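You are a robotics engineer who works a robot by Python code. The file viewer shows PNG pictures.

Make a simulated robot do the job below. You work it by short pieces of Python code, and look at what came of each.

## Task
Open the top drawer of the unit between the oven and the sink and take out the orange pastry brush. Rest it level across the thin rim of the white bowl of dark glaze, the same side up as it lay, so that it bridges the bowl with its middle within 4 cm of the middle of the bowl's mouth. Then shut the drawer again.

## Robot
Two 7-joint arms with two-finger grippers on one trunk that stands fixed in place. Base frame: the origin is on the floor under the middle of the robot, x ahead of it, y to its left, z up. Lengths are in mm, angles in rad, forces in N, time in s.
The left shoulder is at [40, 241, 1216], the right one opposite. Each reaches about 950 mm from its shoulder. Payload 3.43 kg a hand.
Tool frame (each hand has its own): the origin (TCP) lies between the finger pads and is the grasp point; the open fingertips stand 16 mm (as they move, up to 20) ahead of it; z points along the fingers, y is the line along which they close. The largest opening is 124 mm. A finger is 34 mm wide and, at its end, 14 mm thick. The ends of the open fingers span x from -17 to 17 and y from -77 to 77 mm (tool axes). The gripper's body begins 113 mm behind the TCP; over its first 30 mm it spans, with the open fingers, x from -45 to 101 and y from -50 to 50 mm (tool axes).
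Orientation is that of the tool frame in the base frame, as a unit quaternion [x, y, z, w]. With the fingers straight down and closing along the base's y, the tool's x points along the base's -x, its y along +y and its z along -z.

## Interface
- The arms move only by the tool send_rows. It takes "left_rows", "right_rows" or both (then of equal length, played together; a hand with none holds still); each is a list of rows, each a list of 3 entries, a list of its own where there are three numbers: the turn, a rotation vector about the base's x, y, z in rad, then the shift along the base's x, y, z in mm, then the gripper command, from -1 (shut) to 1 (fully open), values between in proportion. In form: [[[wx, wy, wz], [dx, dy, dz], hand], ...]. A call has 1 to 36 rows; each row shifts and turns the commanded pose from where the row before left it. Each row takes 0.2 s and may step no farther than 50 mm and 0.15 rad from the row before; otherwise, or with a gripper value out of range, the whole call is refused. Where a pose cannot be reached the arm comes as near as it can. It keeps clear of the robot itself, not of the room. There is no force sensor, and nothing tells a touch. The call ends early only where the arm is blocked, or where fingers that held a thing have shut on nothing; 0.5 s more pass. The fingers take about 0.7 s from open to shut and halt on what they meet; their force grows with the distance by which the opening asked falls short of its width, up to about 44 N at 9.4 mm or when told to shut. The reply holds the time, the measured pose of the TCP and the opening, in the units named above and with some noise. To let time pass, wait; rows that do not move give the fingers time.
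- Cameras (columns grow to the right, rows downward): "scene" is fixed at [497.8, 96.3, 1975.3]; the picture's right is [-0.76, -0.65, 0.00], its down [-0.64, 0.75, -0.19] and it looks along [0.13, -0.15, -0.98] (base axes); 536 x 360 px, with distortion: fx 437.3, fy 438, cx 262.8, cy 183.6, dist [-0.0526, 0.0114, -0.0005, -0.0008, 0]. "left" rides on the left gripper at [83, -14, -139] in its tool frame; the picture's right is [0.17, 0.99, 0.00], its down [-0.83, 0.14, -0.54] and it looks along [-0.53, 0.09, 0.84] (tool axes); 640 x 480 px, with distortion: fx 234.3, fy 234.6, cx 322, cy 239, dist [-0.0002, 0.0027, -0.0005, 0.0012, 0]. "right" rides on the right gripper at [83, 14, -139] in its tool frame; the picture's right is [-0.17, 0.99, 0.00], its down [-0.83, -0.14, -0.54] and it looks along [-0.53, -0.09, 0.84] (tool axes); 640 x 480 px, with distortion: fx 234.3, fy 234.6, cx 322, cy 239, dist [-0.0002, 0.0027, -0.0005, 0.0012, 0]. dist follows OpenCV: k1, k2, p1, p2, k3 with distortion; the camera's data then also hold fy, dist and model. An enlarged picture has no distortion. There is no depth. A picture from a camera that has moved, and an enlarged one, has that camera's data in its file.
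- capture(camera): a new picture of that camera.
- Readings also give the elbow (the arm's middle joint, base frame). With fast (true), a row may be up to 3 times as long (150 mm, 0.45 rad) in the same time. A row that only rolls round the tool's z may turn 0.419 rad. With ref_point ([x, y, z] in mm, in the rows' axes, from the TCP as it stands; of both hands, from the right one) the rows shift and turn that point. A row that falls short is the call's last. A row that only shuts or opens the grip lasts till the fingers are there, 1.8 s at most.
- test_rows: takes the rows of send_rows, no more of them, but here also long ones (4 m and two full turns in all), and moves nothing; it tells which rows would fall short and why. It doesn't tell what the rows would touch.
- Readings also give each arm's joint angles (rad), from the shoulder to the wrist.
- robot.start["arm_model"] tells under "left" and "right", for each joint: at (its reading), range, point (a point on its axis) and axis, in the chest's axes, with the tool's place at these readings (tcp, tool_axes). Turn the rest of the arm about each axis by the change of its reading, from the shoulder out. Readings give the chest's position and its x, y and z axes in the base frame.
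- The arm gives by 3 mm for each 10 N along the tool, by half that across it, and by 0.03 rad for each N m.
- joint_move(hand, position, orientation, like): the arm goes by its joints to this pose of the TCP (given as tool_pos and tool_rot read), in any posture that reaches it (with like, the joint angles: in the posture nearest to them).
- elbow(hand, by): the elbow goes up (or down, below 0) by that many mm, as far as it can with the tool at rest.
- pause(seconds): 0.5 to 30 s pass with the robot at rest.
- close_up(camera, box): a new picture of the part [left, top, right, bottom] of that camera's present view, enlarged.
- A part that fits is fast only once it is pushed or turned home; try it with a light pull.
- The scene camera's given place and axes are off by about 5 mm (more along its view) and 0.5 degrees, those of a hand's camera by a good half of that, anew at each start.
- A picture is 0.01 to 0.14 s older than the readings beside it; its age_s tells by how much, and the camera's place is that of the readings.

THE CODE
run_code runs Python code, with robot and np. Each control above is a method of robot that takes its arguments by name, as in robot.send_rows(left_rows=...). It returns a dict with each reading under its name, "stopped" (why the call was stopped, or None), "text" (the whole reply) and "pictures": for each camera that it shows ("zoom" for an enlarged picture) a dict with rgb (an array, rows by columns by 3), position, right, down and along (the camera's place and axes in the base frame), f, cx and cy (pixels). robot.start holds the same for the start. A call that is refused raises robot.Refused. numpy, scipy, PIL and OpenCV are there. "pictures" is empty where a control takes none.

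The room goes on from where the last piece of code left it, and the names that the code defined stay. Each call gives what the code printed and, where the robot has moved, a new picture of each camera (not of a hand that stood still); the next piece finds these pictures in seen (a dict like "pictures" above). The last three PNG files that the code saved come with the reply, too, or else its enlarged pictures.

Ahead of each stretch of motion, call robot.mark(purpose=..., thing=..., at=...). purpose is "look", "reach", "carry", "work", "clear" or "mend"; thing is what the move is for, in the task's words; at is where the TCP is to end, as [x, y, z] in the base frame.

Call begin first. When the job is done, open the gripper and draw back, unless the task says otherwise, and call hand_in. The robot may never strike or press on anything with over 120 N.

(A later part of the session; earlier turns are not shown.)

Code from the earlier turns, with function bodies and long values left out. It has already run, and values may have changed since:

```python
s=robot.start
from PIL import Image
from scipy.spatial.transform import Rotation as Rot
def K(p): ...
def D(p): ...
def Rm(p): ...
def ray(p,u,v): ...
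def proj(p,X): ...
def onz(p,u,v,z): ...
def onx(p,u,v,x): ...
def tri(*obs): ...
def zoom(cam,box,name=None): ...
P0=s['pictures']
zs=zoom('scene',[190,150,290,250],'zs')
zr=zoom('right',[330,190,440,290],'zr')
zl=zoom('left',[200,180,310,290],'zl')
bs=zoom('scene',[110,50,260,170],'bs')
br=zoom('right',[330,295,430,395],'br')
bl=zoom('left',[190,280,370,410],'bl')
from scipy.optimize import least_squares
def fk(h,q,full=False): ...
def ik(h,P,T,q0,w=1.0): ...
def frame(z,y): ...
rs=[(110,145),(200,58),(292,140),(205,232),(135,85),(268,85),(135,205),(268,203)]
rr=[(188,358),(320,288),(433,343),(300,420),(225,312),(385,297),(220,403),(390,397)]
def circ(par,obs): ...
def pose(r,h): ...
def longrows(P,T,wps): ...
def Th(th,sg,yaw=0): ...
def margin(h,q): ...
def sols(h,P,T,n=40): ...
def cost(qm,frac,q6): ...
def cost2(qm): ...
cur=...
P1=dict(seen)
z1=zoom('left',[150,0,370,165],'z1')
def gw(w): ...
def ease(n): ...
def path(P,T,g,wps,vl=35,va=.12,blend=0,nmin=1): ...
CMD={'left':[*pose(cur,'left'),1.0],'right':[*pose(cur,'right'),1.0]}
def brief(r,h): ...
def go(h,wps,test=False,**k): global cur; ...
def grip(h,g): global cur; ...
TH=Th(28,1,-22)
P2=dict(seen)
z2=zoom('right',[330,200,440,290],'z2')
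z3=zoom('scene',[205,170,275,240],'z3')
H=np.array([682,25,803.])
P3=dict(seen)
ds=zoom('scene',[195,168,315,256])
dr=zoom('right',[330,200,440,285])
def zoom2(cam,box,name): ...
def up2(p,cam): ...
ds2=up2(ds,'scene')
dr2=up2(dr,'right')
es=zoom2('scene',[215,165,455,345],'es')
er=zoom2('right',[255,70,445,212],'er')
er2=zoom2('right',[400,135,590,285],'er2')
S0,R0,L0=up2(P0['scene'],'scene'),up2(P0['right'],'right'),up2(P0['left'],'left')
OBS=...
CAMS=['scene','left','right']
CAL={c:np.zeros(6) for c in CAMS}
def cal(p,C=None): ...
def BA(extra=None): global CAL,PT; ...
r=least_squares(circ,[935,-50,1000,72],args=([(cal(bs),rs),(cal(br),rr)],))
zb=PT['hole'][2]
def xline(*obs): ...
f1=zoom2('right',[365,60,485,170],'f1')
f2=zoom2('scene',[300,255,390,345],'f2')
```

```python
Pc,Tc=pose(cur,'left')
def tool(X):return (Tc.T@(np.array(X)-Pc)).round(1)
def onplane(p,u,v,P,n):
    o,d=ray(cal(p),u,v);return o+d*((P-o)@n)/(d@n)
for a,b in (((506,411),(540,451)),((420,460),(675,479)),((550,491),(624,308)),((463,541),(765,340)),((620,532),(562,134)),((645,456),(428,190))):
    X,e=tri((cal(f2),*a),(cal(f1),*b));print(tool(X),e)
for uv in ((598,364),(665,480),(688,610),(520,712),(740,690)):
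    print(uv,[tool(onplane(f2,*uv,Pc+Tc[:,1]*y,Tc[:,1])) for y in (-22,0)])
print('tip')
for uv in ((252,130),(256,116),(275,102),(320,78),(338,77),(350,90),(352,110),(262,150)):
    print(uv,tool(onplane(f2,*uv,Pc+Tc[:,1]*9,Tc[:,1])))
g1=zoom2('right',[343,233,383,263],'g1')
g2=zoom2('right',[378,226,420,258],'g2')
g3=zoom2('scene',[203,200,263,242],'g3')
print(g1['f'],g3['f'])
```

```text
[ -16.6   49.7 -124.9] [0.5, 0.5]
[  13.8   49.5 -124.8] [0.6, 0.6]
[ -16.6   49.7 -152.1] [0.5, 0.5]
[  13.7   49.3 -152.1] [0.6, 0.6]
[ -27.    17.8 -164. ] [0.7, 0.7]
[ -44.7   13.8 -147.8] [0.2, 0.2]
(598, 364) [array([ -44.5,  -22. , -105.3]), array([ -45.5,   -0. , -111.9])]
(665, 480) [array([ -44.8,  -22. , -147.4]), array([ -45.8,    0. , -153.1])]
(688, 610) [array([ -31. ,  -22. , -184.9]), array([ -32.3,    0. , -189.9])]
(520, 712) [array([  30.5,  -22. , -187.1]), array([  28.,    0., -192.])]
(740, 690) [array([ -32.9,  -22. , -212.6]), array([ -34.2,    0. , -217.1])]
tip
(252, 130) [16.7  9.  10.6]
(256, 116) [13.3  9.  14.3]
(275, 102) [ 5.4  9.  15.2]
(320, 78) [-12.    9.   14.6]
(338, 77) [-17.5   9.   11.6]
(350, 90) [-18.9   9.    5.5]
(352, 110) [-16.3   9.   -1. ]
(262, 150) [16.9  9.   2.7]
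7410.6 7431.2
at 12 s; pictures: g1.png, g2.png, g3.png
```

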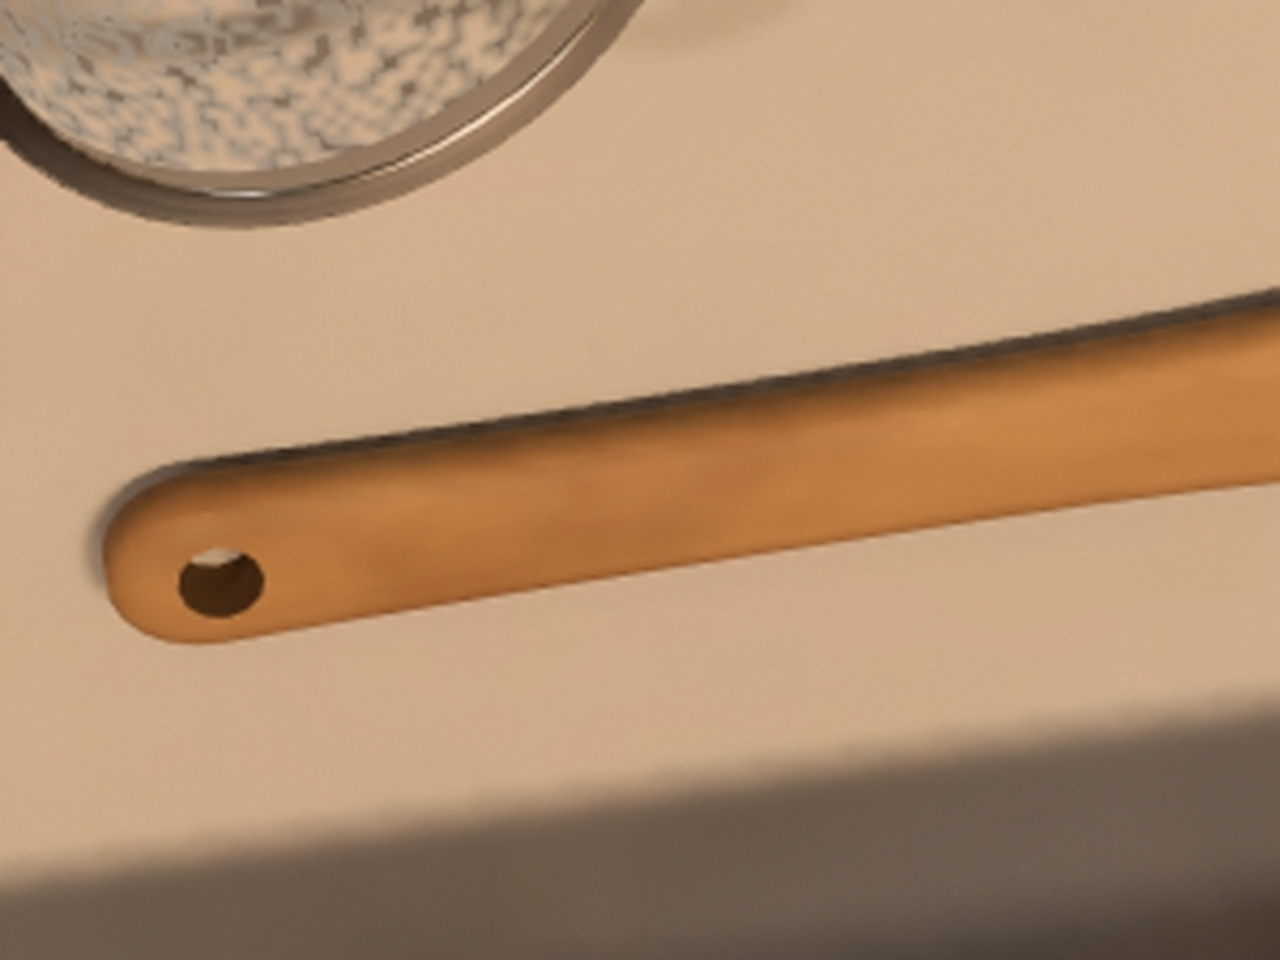

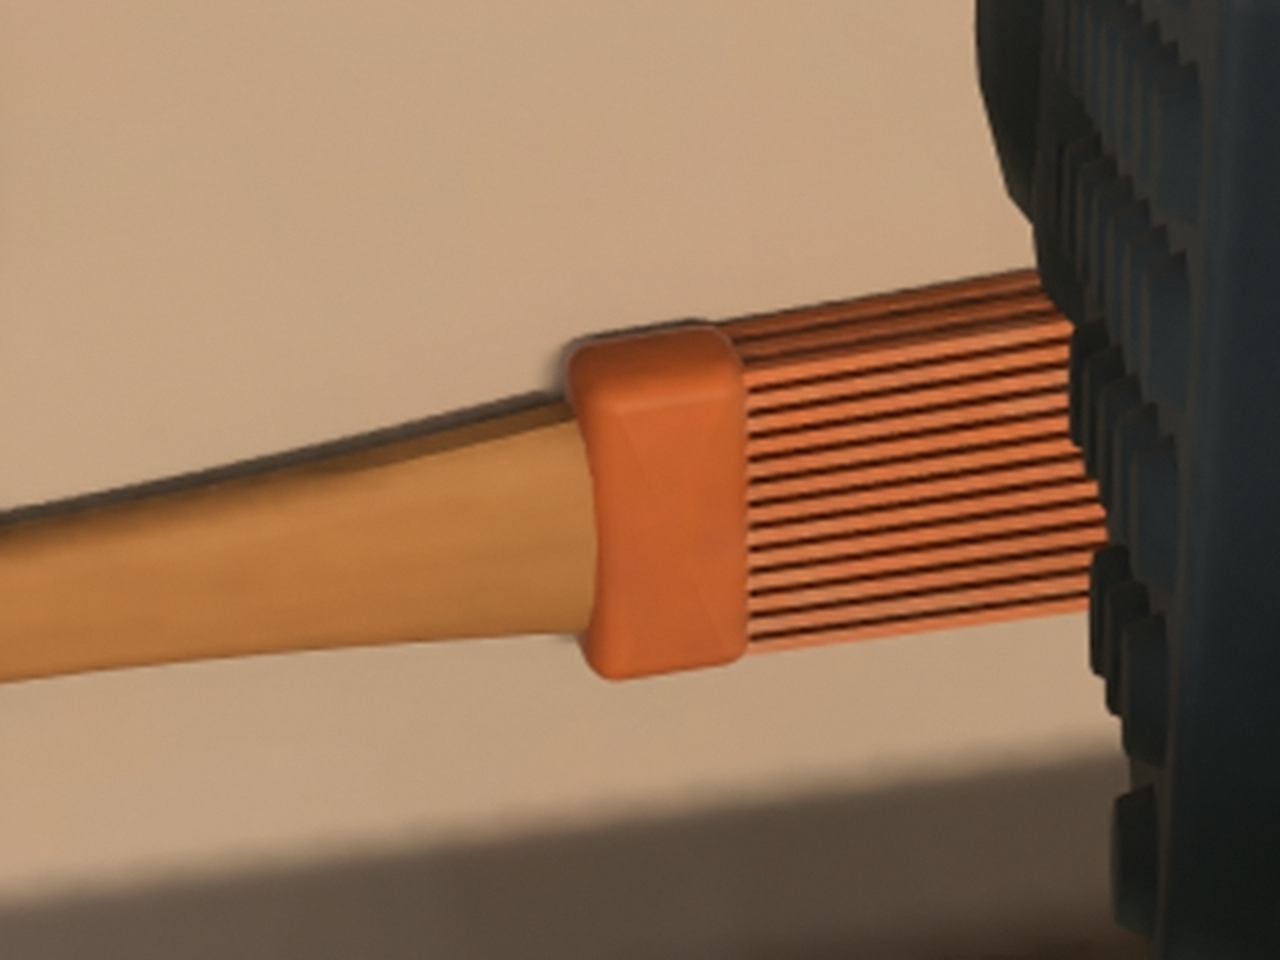

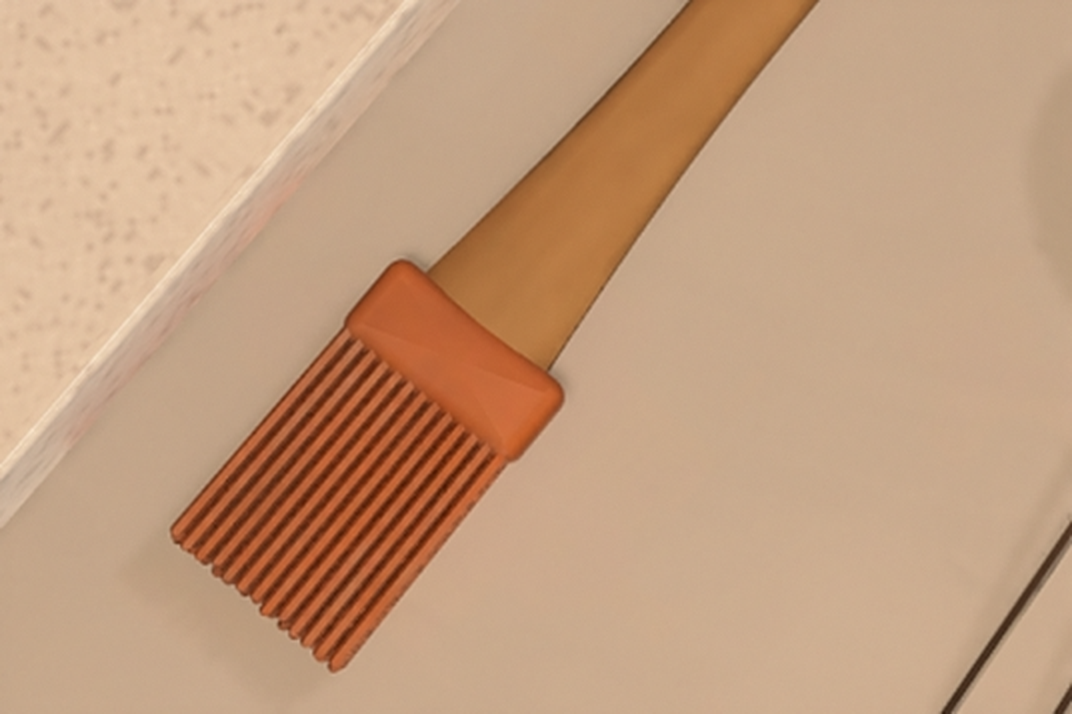

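```python
def Tb(th,az):
    a=np.radians(th);d=np.array([np.cos(np.radians(az)),np.sin(np.radians(az)),0])
    return frame(d*np.cos(a)+[0,0,-np.sin(a)],[d[1],-d[0],0])
B=np.array([951,-43,979.])
for th,g,az in ((40,55,12),(40,55,18),(38,50,14),(43,60,14)):
    d=np.array([np.cos(np.radians(az)),np.sin(np.radians(az)),0])
    G=np.array([600,20-g-1.4,790.5]);TG=Tb(th,91.3);PB=B-d*(g+1.4)+[0,0,22.5];TB=Tb(th,az)
    wps=[(G+[-10,-20,150],TG,0),(G,TG,0),(G+[0,0,200],TG,0),(np.array([720,-50,1050.]),Tb(th,55),0),(PB+[-20,0,45],TB,0),(PB,TB,0),(PB+d*6,TB,0)]
    print(th,g,az,robot.test_rows(right_rows=longrows(*CMD['right'][:2],wps))['text'])
    q=np.array(cur['right_joint angles']);P,T_=CMD['right'][:2]
    for P2_,T2,_ in wps:
        for f in np.linspace(0,1,7)[1:]:
            q,e=ik('right',P+(P2_-P)*f,Rot.from_rotvec(Rot.from_matrix(T2@T_.T).as_rotvec()*f).as_matrix()@T_,q)
        P,T_=P2_,T2;print('   ',P.round(),q.round(2),round(e,1),fk('right',q,True)[2][3].round())
```

```text
40 55 12 every row is in reach
    [590. -56. 940.] [ 1.09  0.64 -1.13  1.44 -1.62  1.33 -1.41] 0.0 [ 322. -437. 1084.]
    [600. -36. 790.] [ 0.92  0.47 -1.16  1.12 -1.6   1.21 -1.66] 0.0 [ 318. -381. 1021.]
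    [600. -36. 990.] [ 1.18  0.6  -1.13  1.43 -1.63  1.38 -1.34] 0.0 [ 340. -424. 1106.]
    [ 720.  -50. 1050.] [ 1.27  0.54 -1.1   1.41 -2.01  1.14 -0.54] 0.0 [ 358. -406. 1132.]
    [ 876.  -55. 1046.] [ 1.41  0.13 -1.18  0.79 -2.62  1.07  0.22] 0.0 [ 404. -259. 1168.]
    [ 896.  -55. 1002.] [ 1.38  0.02 -1.13  0.53 -2.56  0.91  0.13] 0.0 [ 402. -218. 1158.]
    [ 902.  -53. 1002.] [ 1.4  -0.04 -1.11  0.42 -2.52  0.87  0.07] 0.0 [ 402. -200. 1166.]
40 55 18 every row is in reach
    [590. -56. 940.] [ 1.09  0.64 -1.13  1.44 -1.62  1.33 -1.41] 0.0 [ 322. -437. 1084.]
    [600. -36. 790.] [ 0.92  0.47 -1.16  1.12 -1.6   1.21 -1.66] 0.0 [ 318. -381. 1021.]
    [600. -36. 990.] [ 1.18  0.6  -1.13  1.43 -1.63  1.38 -1.34] 0.0 [ 340. -424. 1106.]
    [ 720.  -50. 1050.] [ 1.27  0.54 -1.1   1.41 -2.01  1.14 -0.54] 0.0 [ 358. -406. 1132.]
    [ 877.  -60. 1046.] [ 1.4   0.16 -1.16  0.78 -2.48  1.02  0.05] 0.0 [ 403. -270. 1168.]
    [ 897.  -60. 1002.] [ 1.38  0.04 -1.11  0.51 -2.4   0.87 -0.08] 0.0 [ 403. -227. 1160.]
    [ 903.  -59. 1002.] [ 1.4  -0.02 -1.08  0.38 -2.36  0.83 -0.16] 0.0 [ 403. -206. 1169.]
38 50 14 every row is in reach
    [590. -51. 940.] [ 1.07  0.63 -1.12  1.43 -1.59  1.31 -1.42] 0.0 [ 320. -435. 1078.]
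    [600. -31. 790.] [ 0.91  0.46 -1.15  1.11 -1.57  1.21 -1.7 ] 0.0 [ 317. -378. 1017.]
    [600. -31. 990.] [ 1.16  0.59 -1.11  1.43 -1.61  1.36 -1.35] 0.0 [ 338. -422. 1101.]
    [ 720.  -50. 1050.] [ 1.25  0.55 -1.08  1.42 -2.    1.1  -0.54] 0.0 [ 354. -410. 1126.]
    [ 881.  -55. 1046.] [ 1.39  0.14 -1.16  0.79 -2.6   1.01  0.19] 0.0 [ 403. -263. 1162.]
    [ 901.  -55. 1002.] [ 1.36  0.02 -1.11  0.53 -2.53  0.85  0.09] 0.0 [ 402. -221. 1154.]
    [ 907.  -54. 1002.] [ 1.38 -0.03 -1.08  0.41 -2.49  0.81  0.02] 0.0 [ 402. -203. 1163.]
43 60 14 every row is in reach
    [590. -61. 940.] [ 1.11  0.64 -1.15  1.45 -1.67  1.36 -1.38] 0.0 [ 325. -437. 1091.]
    [600. -41. 790.] [ 0.94  0.48 -1.18  1.15 -1.65  1.22 -1.61] 0.0 [ 321. -384. 1027.]
    [600. -41. 990.] [ 1.2   0.6  -1.14  1.44 -1.68  1.41 -1.32] 0.0 [ 342. -424. 1114.]
    [ 720.  -50. 1050.] [ 1.3   0.52 -1.12  1.38 -2.03  1.2  -0.55] 0.0 [ 363. -400. 1141.]
    [ 871.  -58. 1046.] [ 1.43  0.13 -1.19  0.76 -2.53  1.11  0.12] 0.0 [ 405. -258. 1177.]
    [ 891.  -58. 1002.] [ 1.4   0.01 -1.14  0.48 -2.47  0.95  0.01] 0.0 [ 403. -215. 1168.]
    [ 897.  -56. 1002.] [ 1.43 -0.06 -1.11  0.34 -2.42  0.9  -0.07] 0.0 [ 402. -191. 1178.]
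at 12 s; pictures: scene
```

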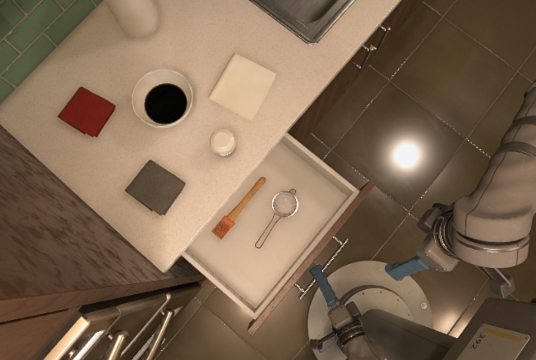

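```python
HO=H+[-360,0,0]
robot.mark(purpose='work',thing='top drawer',at=HO.tolist())
ok=go('left',[(H+[-330,0,0],TH,-1)],vl=12)
if ok and cur['left_tool_pos'][0]-352<4.5:
    go('left',[(HO,TH,-1)],vl=12)
```

```text
t 13.4 stopped None left [352.9, 24.6, 802.8] [0.664, 0.524, 0.244, 0.475] w 5.3 [0.553, 0.672, -1.792, 2.281, -0.251, -1.569, 0.583] elbow [195.7, 444.8, 952.4]
t 14.8 stopped None left [325.0, 24.1, 802.6] [0.664, 0.523, 0.245, 0.475] w 5.3 [0.504, 0.667, -1.826, 2.306, -0.298, -1.627, 0.597] elbow [184.8, 444.4, 943.9]
at 15 s; pictures: scene, left
```

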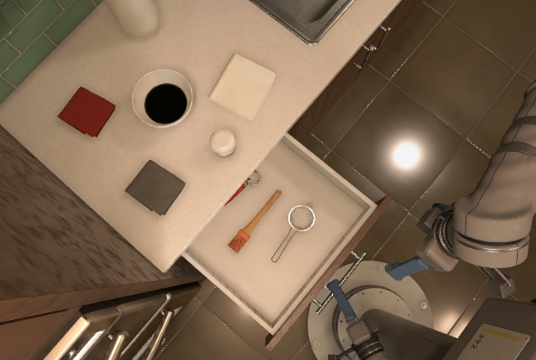

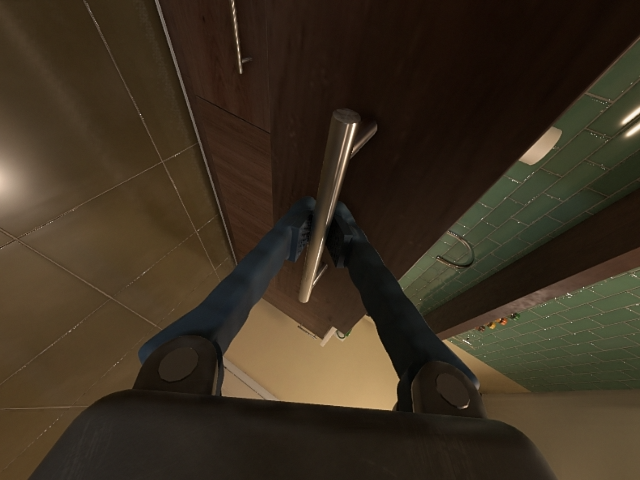

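```python
hs=zoom2('scene',[205,178,325,266],'hs')
hr=zoom2('right',[330,195,430,270],'hr')
hole=PT['hole']+[-59,0,0]
print(proj(cal(hs),hole),proj(cal(hr),hole))
```

```text
[[642.845 124.416]] [[226.205 508.356]]
at 15 s; pictures: hs.png, hr.png
```

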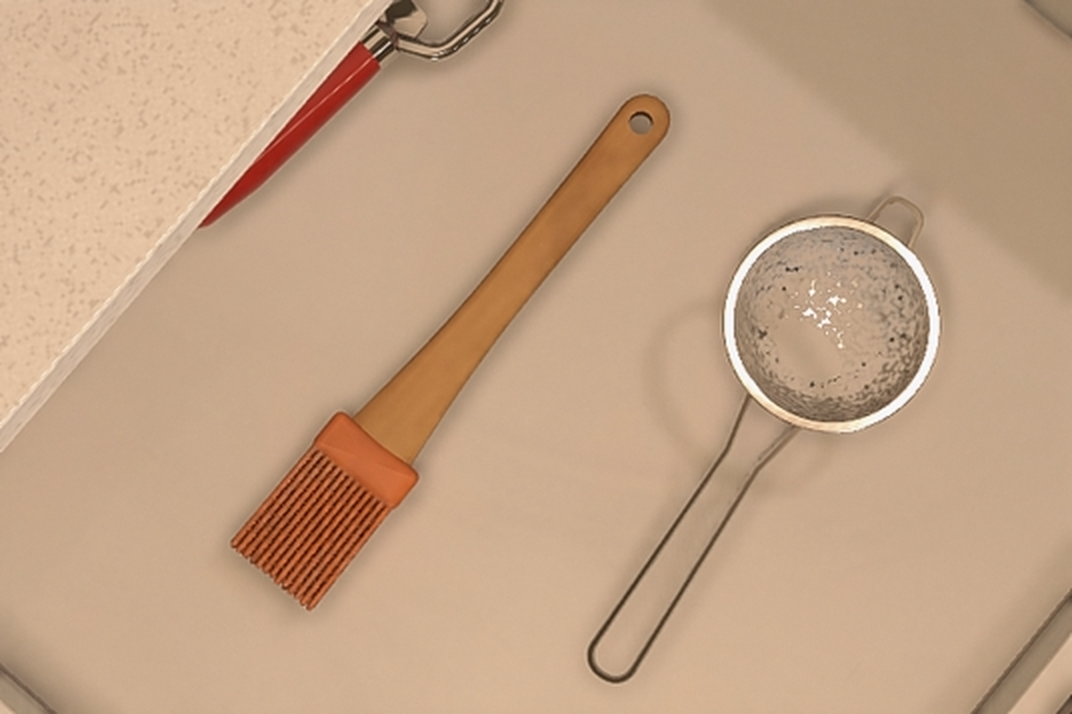

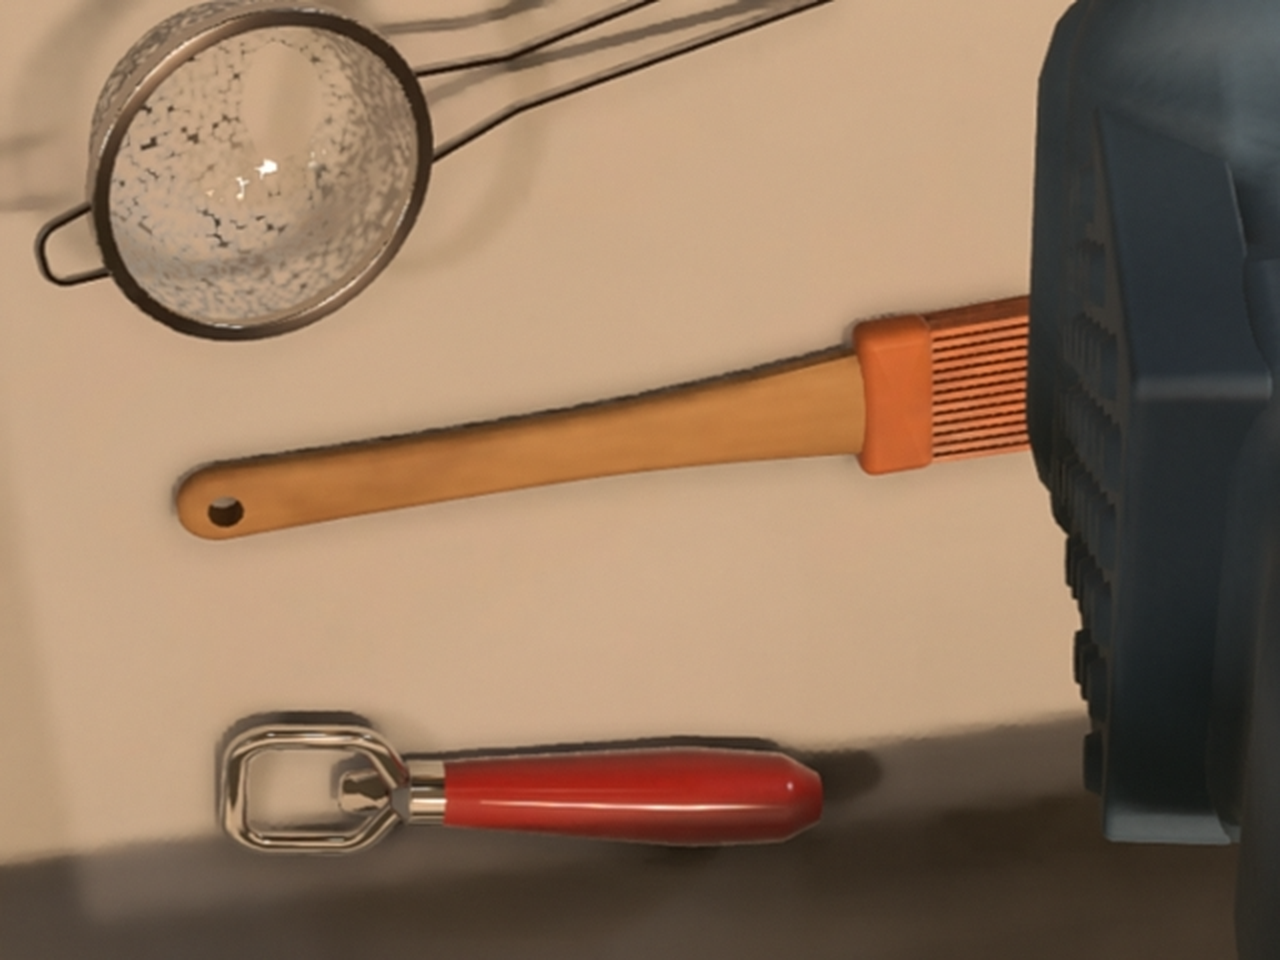

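```python
print(tri((cal(hs),641,122.5),(cal(hr),226,511)))
TG=Tb(40,91.3);G=np.array([601.5,-36.4,790.5])
robot.mark(purpose='reach',thing='orange pastry brush',at=G.tolist())
go('right',[(np.array([575,-55,945.]),TG,gw(44)),(G+[0,-3,45],TG,gw(40))],vl=42,va=.14,blend=1.5)
```

```text
(array([602.9, -74.3, 776.3]), [0.0, 0.0])
t 18.9 stopped None right [601.7, -36.1, 834.0] [0.635, 0.648, 0.293, -0.303] w 40.9 [0.979, 0.511, -1.173, 1.22, -1.602, 1.234, -1.569] elbow [324.7, -394.3, 1042.5]
at 19 s; pictures: scene, right
```

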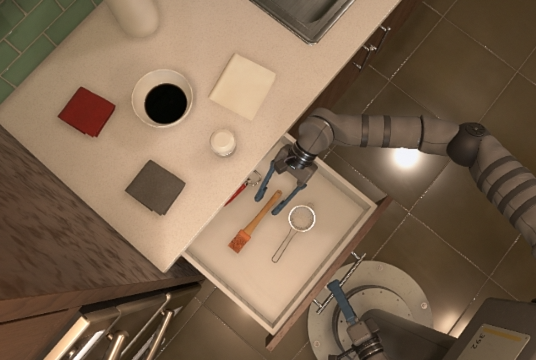

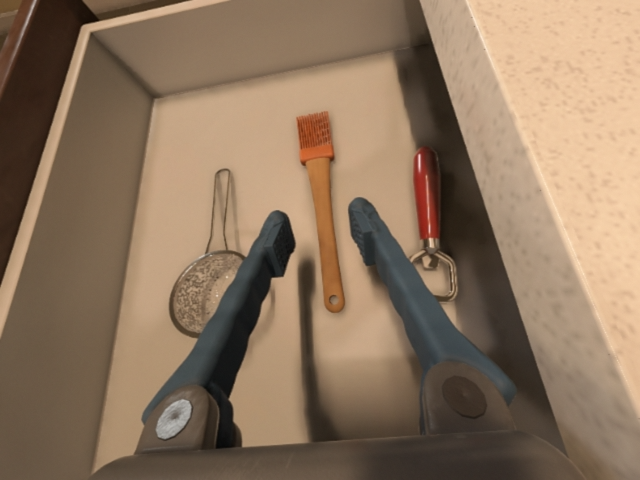

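```python
P4=dict(seen);P4['right']['cam']='right';P4['scene']['cam']='scene'
k1=zoom2('right',[160,95,480,335],'k1')
k2=zoom2('right',[245,190,415,320],'k2')
k3=zoom2('scene',[215,110,365,260],'k3')
rd=robot.capture(camera='right');print(rd['text'])
```

```text
taken
at 19 s; pictures: k1.png, k2.png, k3.png
```

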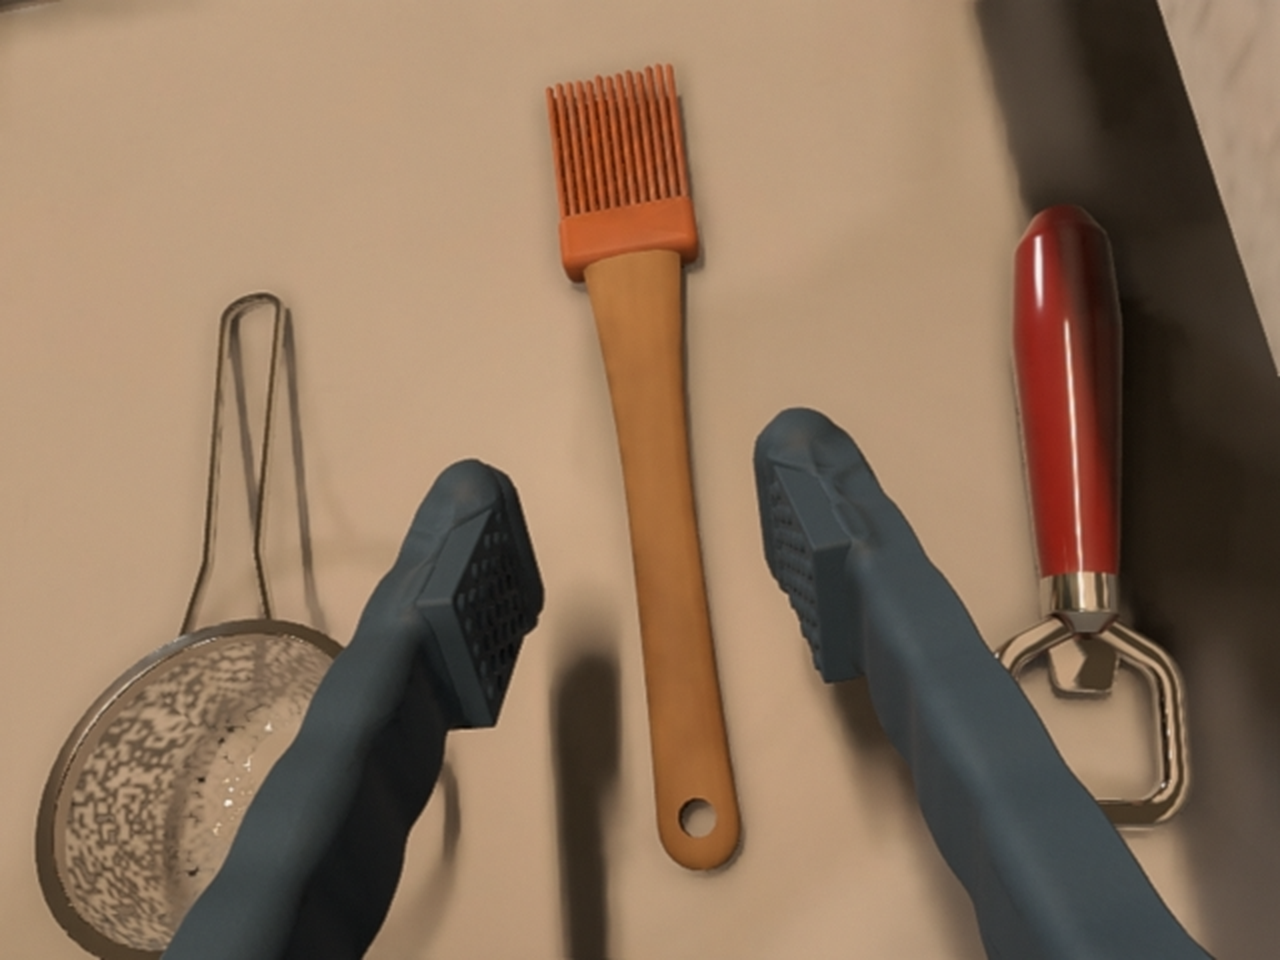

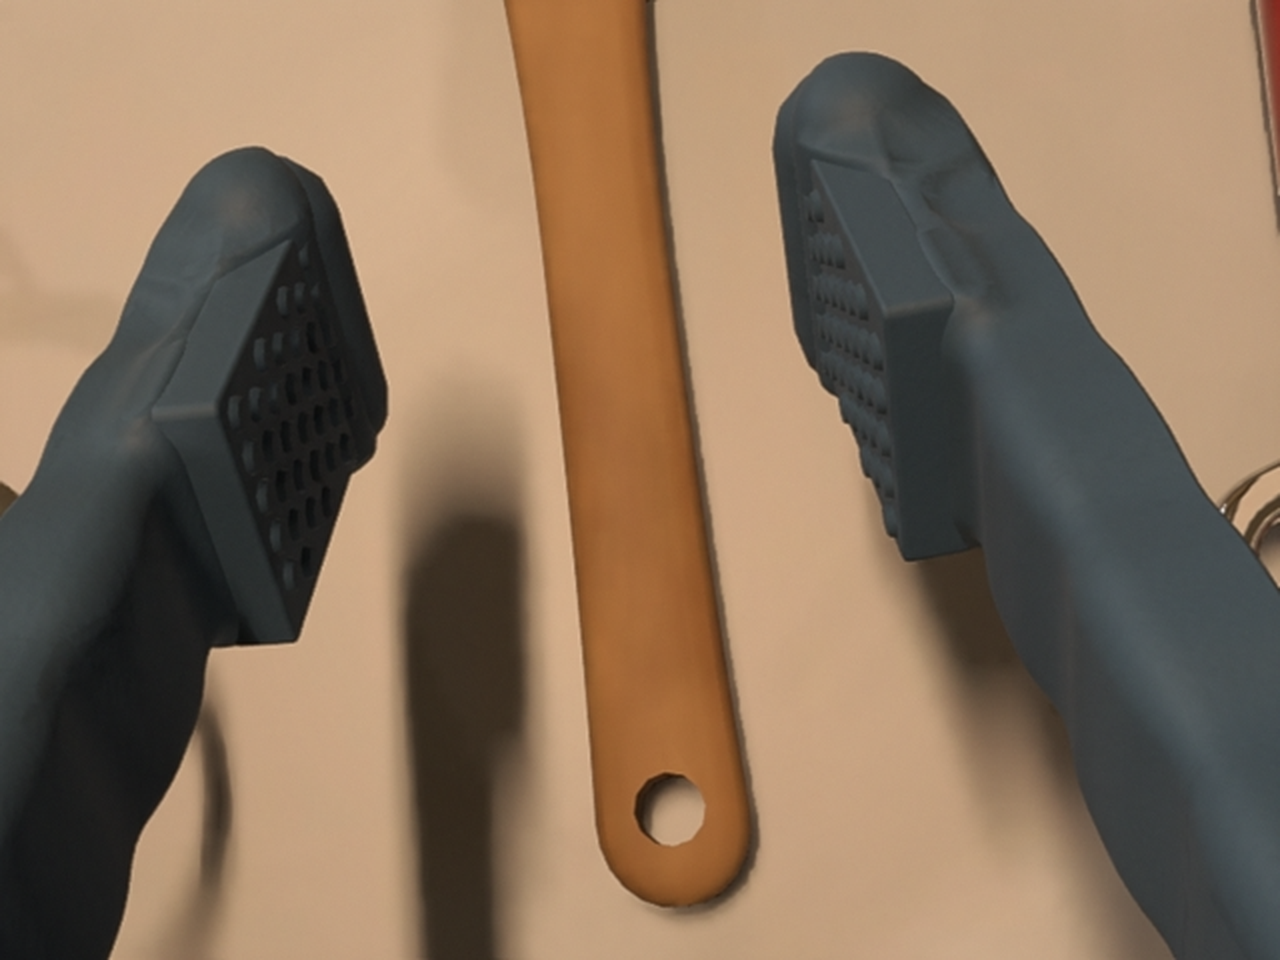

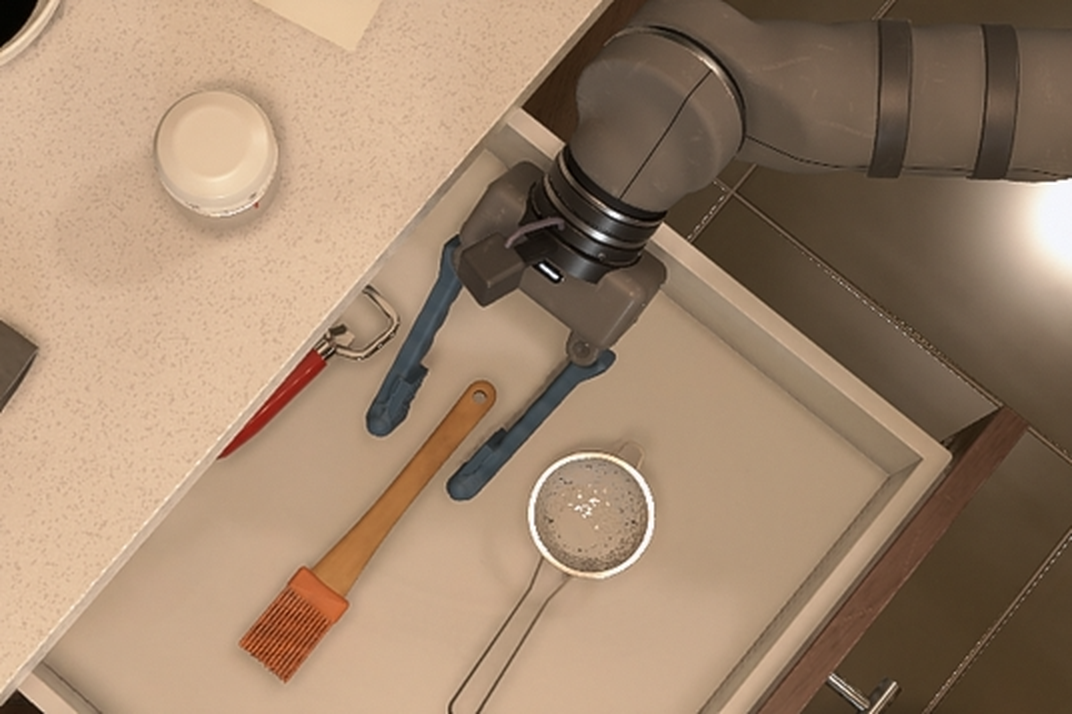

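```python
def sh(p,v):
    q=dict(p);q['position']=np.array(p['position'])+v;return q
OBS.update({'hole2':[(hs,641,122.5),(hr,226,511),(k2,670,809)],
 'bA':[(hs,233,542),(k1,671,67)],'bB':[(hs,309,607),(k1,549,90)],
 'loop2':[(hs,601,678),(k1,253,297),(sh(dr2,[-58.1,0,0]),820,110)],
 'dcf':[(sh(es,[-58.1,0,0]),220,563),(P4['right'],154,98)],'dct':[(sh(es,[-58.1,0,0]),215,578),(P4['right'],91,33)],
 'neck':[(hs,381,442),(hr,863,405),(k1,632,252)],
 'oR2':[(P2['left'],306,263),(zr,127,352)]})
del OBS['oR2']
BA()
Pc,Tc=pose(cur,'right')
print('hole in tool',tool(PT['hole2']))
for uv in ((375,436),(455,500),(582,348)):print(uv,[tool(onplane(k3,*uv,Pc+Tc[:,0]*x,Tc[:,0])) for x in (11,14)])
for uv in ((387,400),(797,335),(298,641),(903,559),(217,414),(888,313)):print(uv,[tool(onplane(k2,*uv,Pc+Tc[:,0]*x,Tc[:,0])) for x in (-17,-12,17)])
print([onz(cal(k2),u,v,773) for u,v in ((571,520),(706,520))])
r=least_squares(circ,[935,-50,1000,72],args=([(cal(bs),rs),(cal(br),rr)],)); print(r.x,r.fun)
print('R inner top',xline((es,604,106),(er,255,926)))
```

```text
scene [ 0.371  0.53  -0.265] [ 0.568  4.011 -2.936]
left [0.087 0.244 0.367] [3.367 1.64  3.275]
right [ 0.453 -0.148 -0.094] [ 0.805 -4.597  5.6  ]
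1R [679.  -93.3 807. ] [0.8, 0.4, 1.1, 0.4]
1L [678.1 106.6 806.9] [0.6, 0.9, 0.5]
2L [678.1 106.7 664. ] [1.3, 0.4, 0.2, 0.9]
2R [678.9 -93.3 662.7] [1.2, 1.1, 0.8, 0.5]
3L [678.  106.6 518.9] [0.8, 1.0, 0.4]
3R [679.1 -93.4 519.3] [1.0, 0.4, 1.0, 1.3]
4L [678.1 106.5 395.5] [0.6, 0.6, 0.2]
4R [679.  -93.4 396.7] [1.5, 1.1, 1.0, 0.9]
oR [378.2 -93.7 807. ] [0.4, 0.4, 0.6]
oL [377.8 106.5 806.4] [0.7, 0.8, 0.4]
corner [673.4 269.2 914.5] [1.1, 0.8, 0.4]
fR [ 417.2 -236.2  875. ] [0.6, 0.6]
fR2 [ 433.  -235.9  877.7] [0.2, 0.2]
fL [416.5 248.7 874.5] [0.3, 0.3]
fL2 [432.5 248.2 876.1] [0.3, 0.3]
hole [659.4 -73.4 777.7] [0.0, 0.0]
loop [549.5  78.1 771.4] [0.6, 0.6]
hook [ 570.9 -104.6  813. ] [0.3, 0.3]
cloth [ 887.8 -128.2  915.8] [0.3, 0.3]
cloth2 [ 761.1 -154.5  913.2] [0.7, 0.7]
grey [886.8  86.8 919.5] [1.0, 0.5, 1.3]
bolt [246.2  -5.9  46.1] [0.7, 0.6, 0.5]
bolt2 [ 116.3 -216.8   35.7] [0.6, 0.6]
bolt3 [126.3 206.8  43.6] [1.1, 1.1]
t1 [611.1 -51.5  -0.4] [0.5, 2.2, 1.8]
t2 [ 610.5 -501.3    0.6] [1.6, 1.6, 2.4]
t3 [ 157.5 -502.    -0.2] [1.9, 1.8, 0.8]
t4 [610.5 405.4  -0.6] [1.4, 1.1, 1.9]
hole2 [600.7 -73.9 778.6] [0.5, 0.2, 0.6]
bA [613.9 124.3 778.2] [0.3, 0.3]
bB [579.8 123.9 778.2] [0.6, 0.6]
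loop2 [491.1  77.7 771.5] [0.7, 0.6, 0.5]
dcf [389.2 203.9 770.3] [0.6, 0.6]
dct [387.6 205.7 845.6] [0.4, 0.4]
neck [598.1  67.4 778.3] [0.4, 0.6, 0.6]
hole in tool [-66.7  -1.6   6.9]
(375, 436) [array([11. , 25.1, 21.9]), array([14. , 24.7, 19.9])]
(455, 500) [array([ 11. , -32.1,  21.9]), array([ 14. , -32.4,  19.8])]
(582, 348) [array([  11. ,  -39.3, -103.7]), array([  14. ,  -39.5, -105.3])]
(387, 400) [array([-17. , -25.1,  24.1]), array([-12. , -23.2,  16.4]), array([ 17. , -12.3, -28.3])]
(797, 335) [array([-17. ,  20. ,  25.3]), array([-12. ,  19.6,  17.6]), array([ 17. ,  17.6, -27.4])]
(298, 641) [array([-17. , -29.9, -13.7]), array([-12. , -27.8, -19.6]), array([ 17. , -15.5, -53.4])]
(903, 559) [array([-17. ,  25.2, -13.4]), array([-12. ,  24.6, -19.2]), array([ 17. ,  21.1, -53.2])]
(217, 414) [array([-17. , -44.7,  26.2]), array([-12. , -41.8,  18.4]), array([ 17. , -25.4, -26.9])]
(888, 313) [array([-17. ,  30. ,  27.1]), array([-12. ,  29.2,  19.2]), array([ 17. ,  24.3, -26.3])]
[array([591.422, -37.935, 773.   ]), array([608.151, -39.859, 773.   ])]
[948.329 -42.423 980.533  74.696] [ 0.075  0.366 -0.078  1.386  1.958 -1.116 -1.     1.838 -0.446 -0.39
 -0.854  0.863  0.523 -1.077 -1.354 -0.693]
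R inner top [-191.115  858.997]
at 19 s; pictures: none, as the robot has not moved
```

```python
Ps_,Ts_=pose(s,'right');cR=Rm(P0['right'])@Ts_;cP=Ts_.T@(P0['right']['position']-Ps_);print(cP,cR)
def tcp_from(p):
    U,_,V=np.linalg.svd(Rm(p).T@cR);T=U@V;return p['position']-T@cP,T
for p in (P4['right'],k1,k2,rd['pictures']['right']):
    P,T=tcp_from(p);print(P,np.degrees(Rot.from_matrix(T@TG.T).as_rotvec()),Tc.T@(p['position']-Pc))
print(Pc,np.degrees(Rot.from_matrix(Tc@TG.T).as_rotvec()),fk('right',cur['right_joint angles'])[0])
print(cur['text'],list(cur['pictures']))
```

```text
[  85.478   14.178 -139.001] [[-0.167  0.986 -0.001]
 [-0.83  -0.141 -0.54 ]
 [-0.532 -0.089  0.842]]
[599.705 -37.25  833.087] [-0.058  0.246 -0.016] [  83.796   12.034 -139.425]
[599.705 -37.25  833.087] [-0.058  0.246 -0.016] [  83.796   12.034 -139.425]
[599.705 -37.25  833.087] [-0.058  0.246 -0.016] [  83.796   12.034 -139.425]
[599.705 -37.25  833.087] [-0.058  0.246 -0.016] [  83.796   12.034 -139.425]
[601.7 -36.1 834. ] [-0.17   0.287 -0.003] [600.492 -35.249 833.771]
time: 18.9
left_tool_pos: [324.8, 24.9, 802.8]
left_tool_rot: [0.665, 0.522, 0.243, 0.475]
left_grip_width: 5.3
left_joint angles: [0.503, 0.668, -1.827, 2.307, -0.3, -1.625, 0.597]
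left_elbow: [181.5, 446.2, 945.8]
right_tool_pos: [601.7, -36.1, 834.0]
right_tool_rot: [0.635, 0.648, 0.293, -0.303]
right_grip_width: 40.9
right_joint angles: [0.979, 0.511, -1.173, 1.22, -1.602, 1.234, -1.569]
right_elbow: [324.7, -394.3, 1042.5]
right joints allow a turn about the tool's z of: [4.538, -1.396]
chest position: [-0.2, 0.1, 1215.7]
chest axes: [[1.0, 0.0, -0.0001], [0.0, 1.0, -0.0001], [0.0001, 0.0001, 1.0]] []
at 19 s; pictures: none, as the robot has not moved
```

```python
CMD['right'][0]=np.array([600.5,-36.2,834.1])
go('right',[(np.array([600.5,-36.2,792.6]),TG,gw(30))],vl=16)
m1=zoom2('right',[245,190,415,320],'m1')
m3=zoom2('scene',[225,120,345,240],'m3')
P,T=tcp_from(m1);print(P,np.degrees(Rot.from_matrix(T@TG.T).as_rotvec()),m1['position']-k2['position'],fk('right',cur['right_joint angles'])[0])
```

```text
t 20.0 stopped None right [599.6, -38.7, 794.5] [0.635, 0.647, 0.293, -0.303] w 30.8 [0.937, 0.478, -1.176, 1.134, -1.585, 1.213, -1.653] elbow [321.2, -386.5, 1026.8]
[598.732 -39.381 792.262] [-0.103  0.298  0.021] [ -0.8  -2.  -40.8] [600.352 -38.106 795.641]
at 20 s; pictures: scene, right, m1.png, m3.png
```

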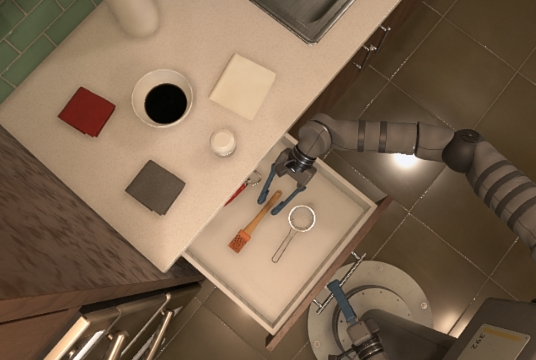

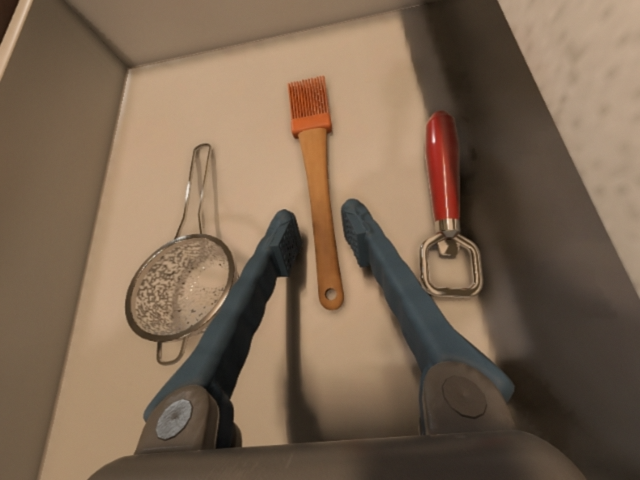

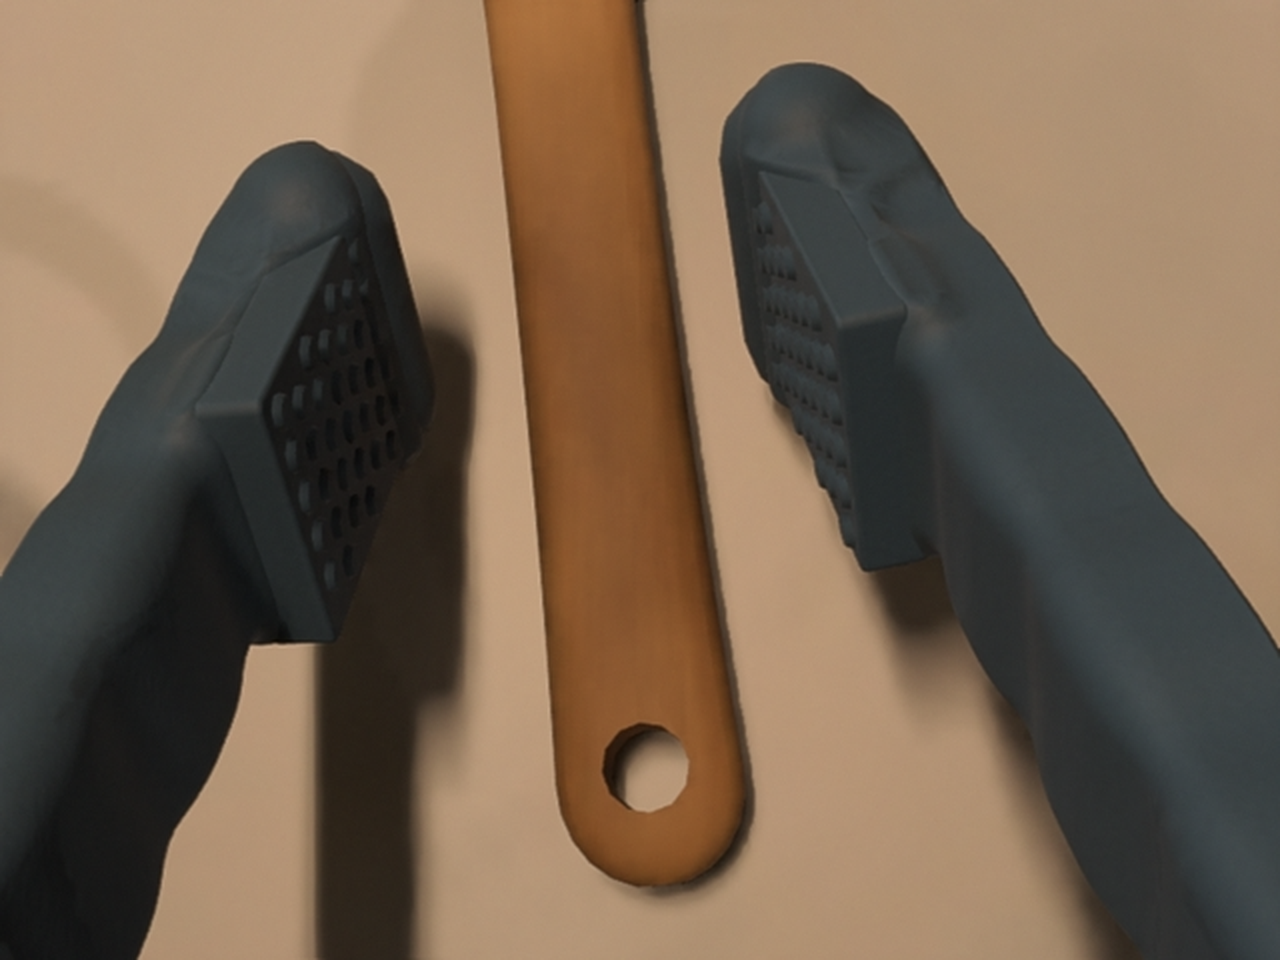

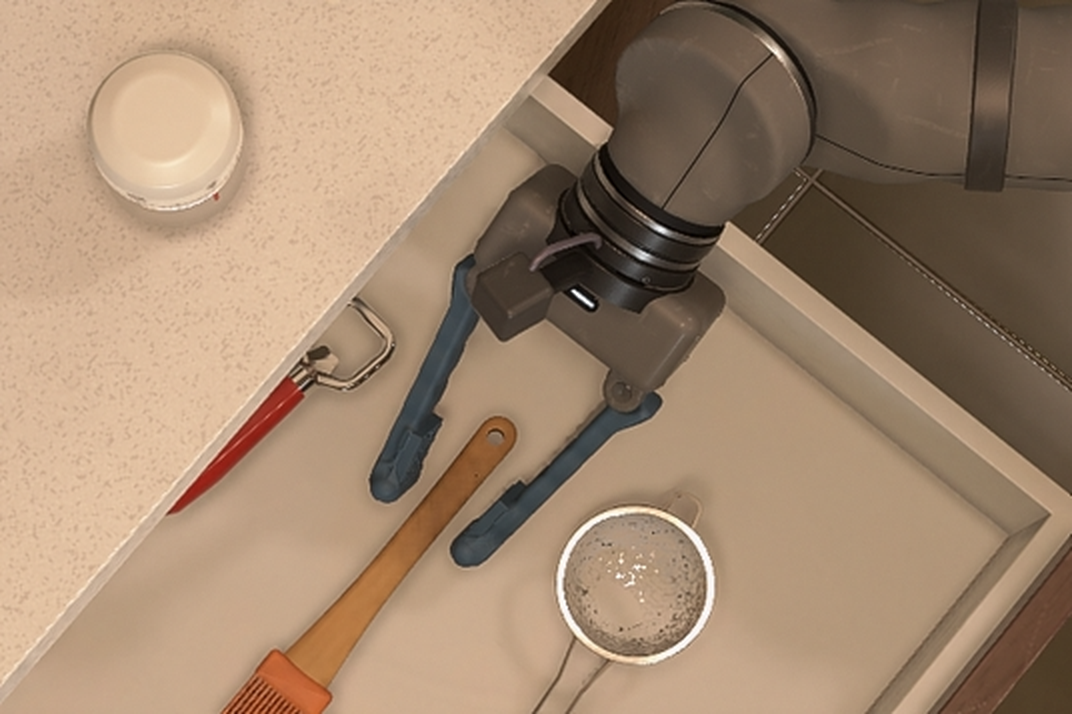

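```python
P5=dict(seen);P5['right']['cam']='right'
m2=zoom2('right',[150,65,490,320],'m2')
print(tri((cal(k2),670,809),(cal(m1),646,767)),tri((cal(hr),226,511),(cal(m1),646,767)))
# handle width at the hole gives range
for p,a,b in ((k2,(595,815),(749,801)),(m1,(555,775),(744,759))):
    print([np.linalg.norm(onz(cal(p),*a,z)-onz(cal(p),*b,z)).round(2) for z in (770,774,778)])
for z in (766,770,774):
    print(z,onz(cal(k2),465,510,z),onz(cal(m1),430,316,z),'pad',onz(cal(k2),520,735,z),onz(cal(m1),457,695,z))
Pc,Tc=tcp_from(m1)
print(Pc+Tc@[11,-24,12],Pc+Tc@[-17,-24,-13.5],Pc+Tc@[-12,-18,17])
```

```text
(array([600.8, -74. , 778.8]), [0.2, 0.2]) (array([600.9, -73.6, 778.2]), [0.2, 0.2])
[np.float64(18.6), np.float64(18.25), np.float64(17.9)]
[np.float64(18.63), np.float64(18.2), np.float64(17.77)]
766 [576.857 -33.551 766.   ] [580.908 -22.803 766.   ] pad [581.82  -62.904 766.   ] [581.132 -64.037 766.   ]
770 [577.585 -34.447 770.   ] [581.694 -24.194 770.   ] pad [582.457 -63.261 770.   ] [581.913 -64.496 770.   ]
774 [578.313 -35.343 774.   ] [582.48  -25.584 774.   ] pad [583.094 -63.618 774.   ] [582.693 -64.954 774.   ]
[574.367 -23.674 793.074] [575.206 -61.206 788.078] [580.51  -34.524 772.228]
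at 20 s; pictures: m2.png
```

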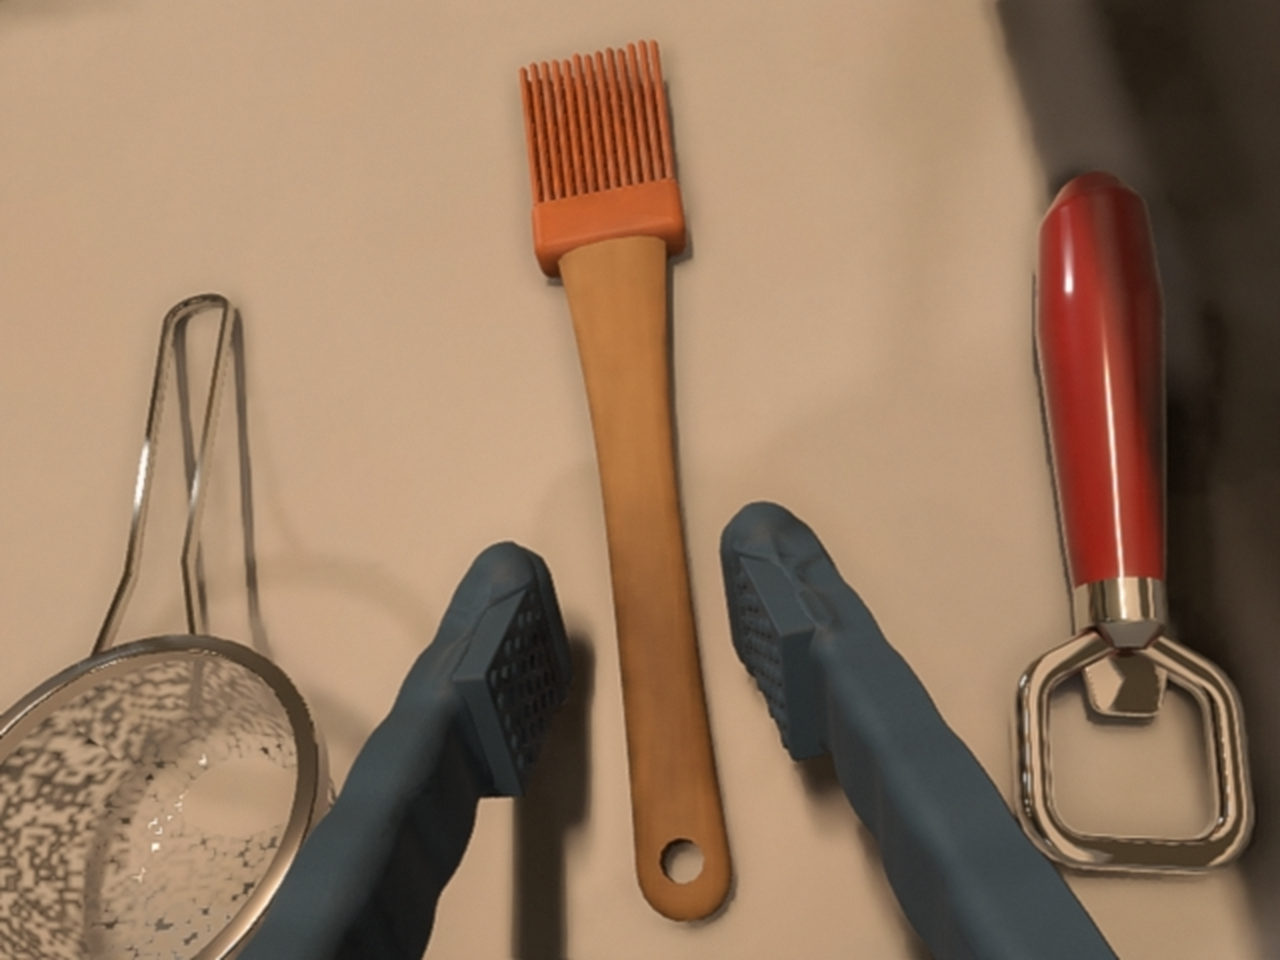

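```python
cur=robot.send_rows(right_rows=[[[0,0,0],[0.7,1.0,-2.0],gw(27)],[[0,0,0],[0,0,0],gw(19)],[[0,0,0],[0,0,0],-1]]);brief(cur,'right')
n1=zoom2('right',[245,190,415,320],'n1');n2=zoom2('right',[150,65,490,320],'n2')
P,T=tcp_from(n1);print(P,np.degrees(Rot.from_matrix(T@TG.T).as_rotvec()),fk('right',cur['right_joint angles'])[0])
GR=cur
```

```text
t 21.1 stopped None right [600.3, -36.4, 791.4] [0.635, 0.647, 0.293, -0.303] w 15.7 [0.935, 0.471, -1.178, 1.124, -1.587, 1.211, -1.656] elbow [320.4, -380.0, 1024.6]
[599.251 -37.584 790.106] [-0.143  0.223  0.004] [600.429 -36.797 791.86 ]
at 21 s; pictures: scene, right, n1.png, n2.png
```

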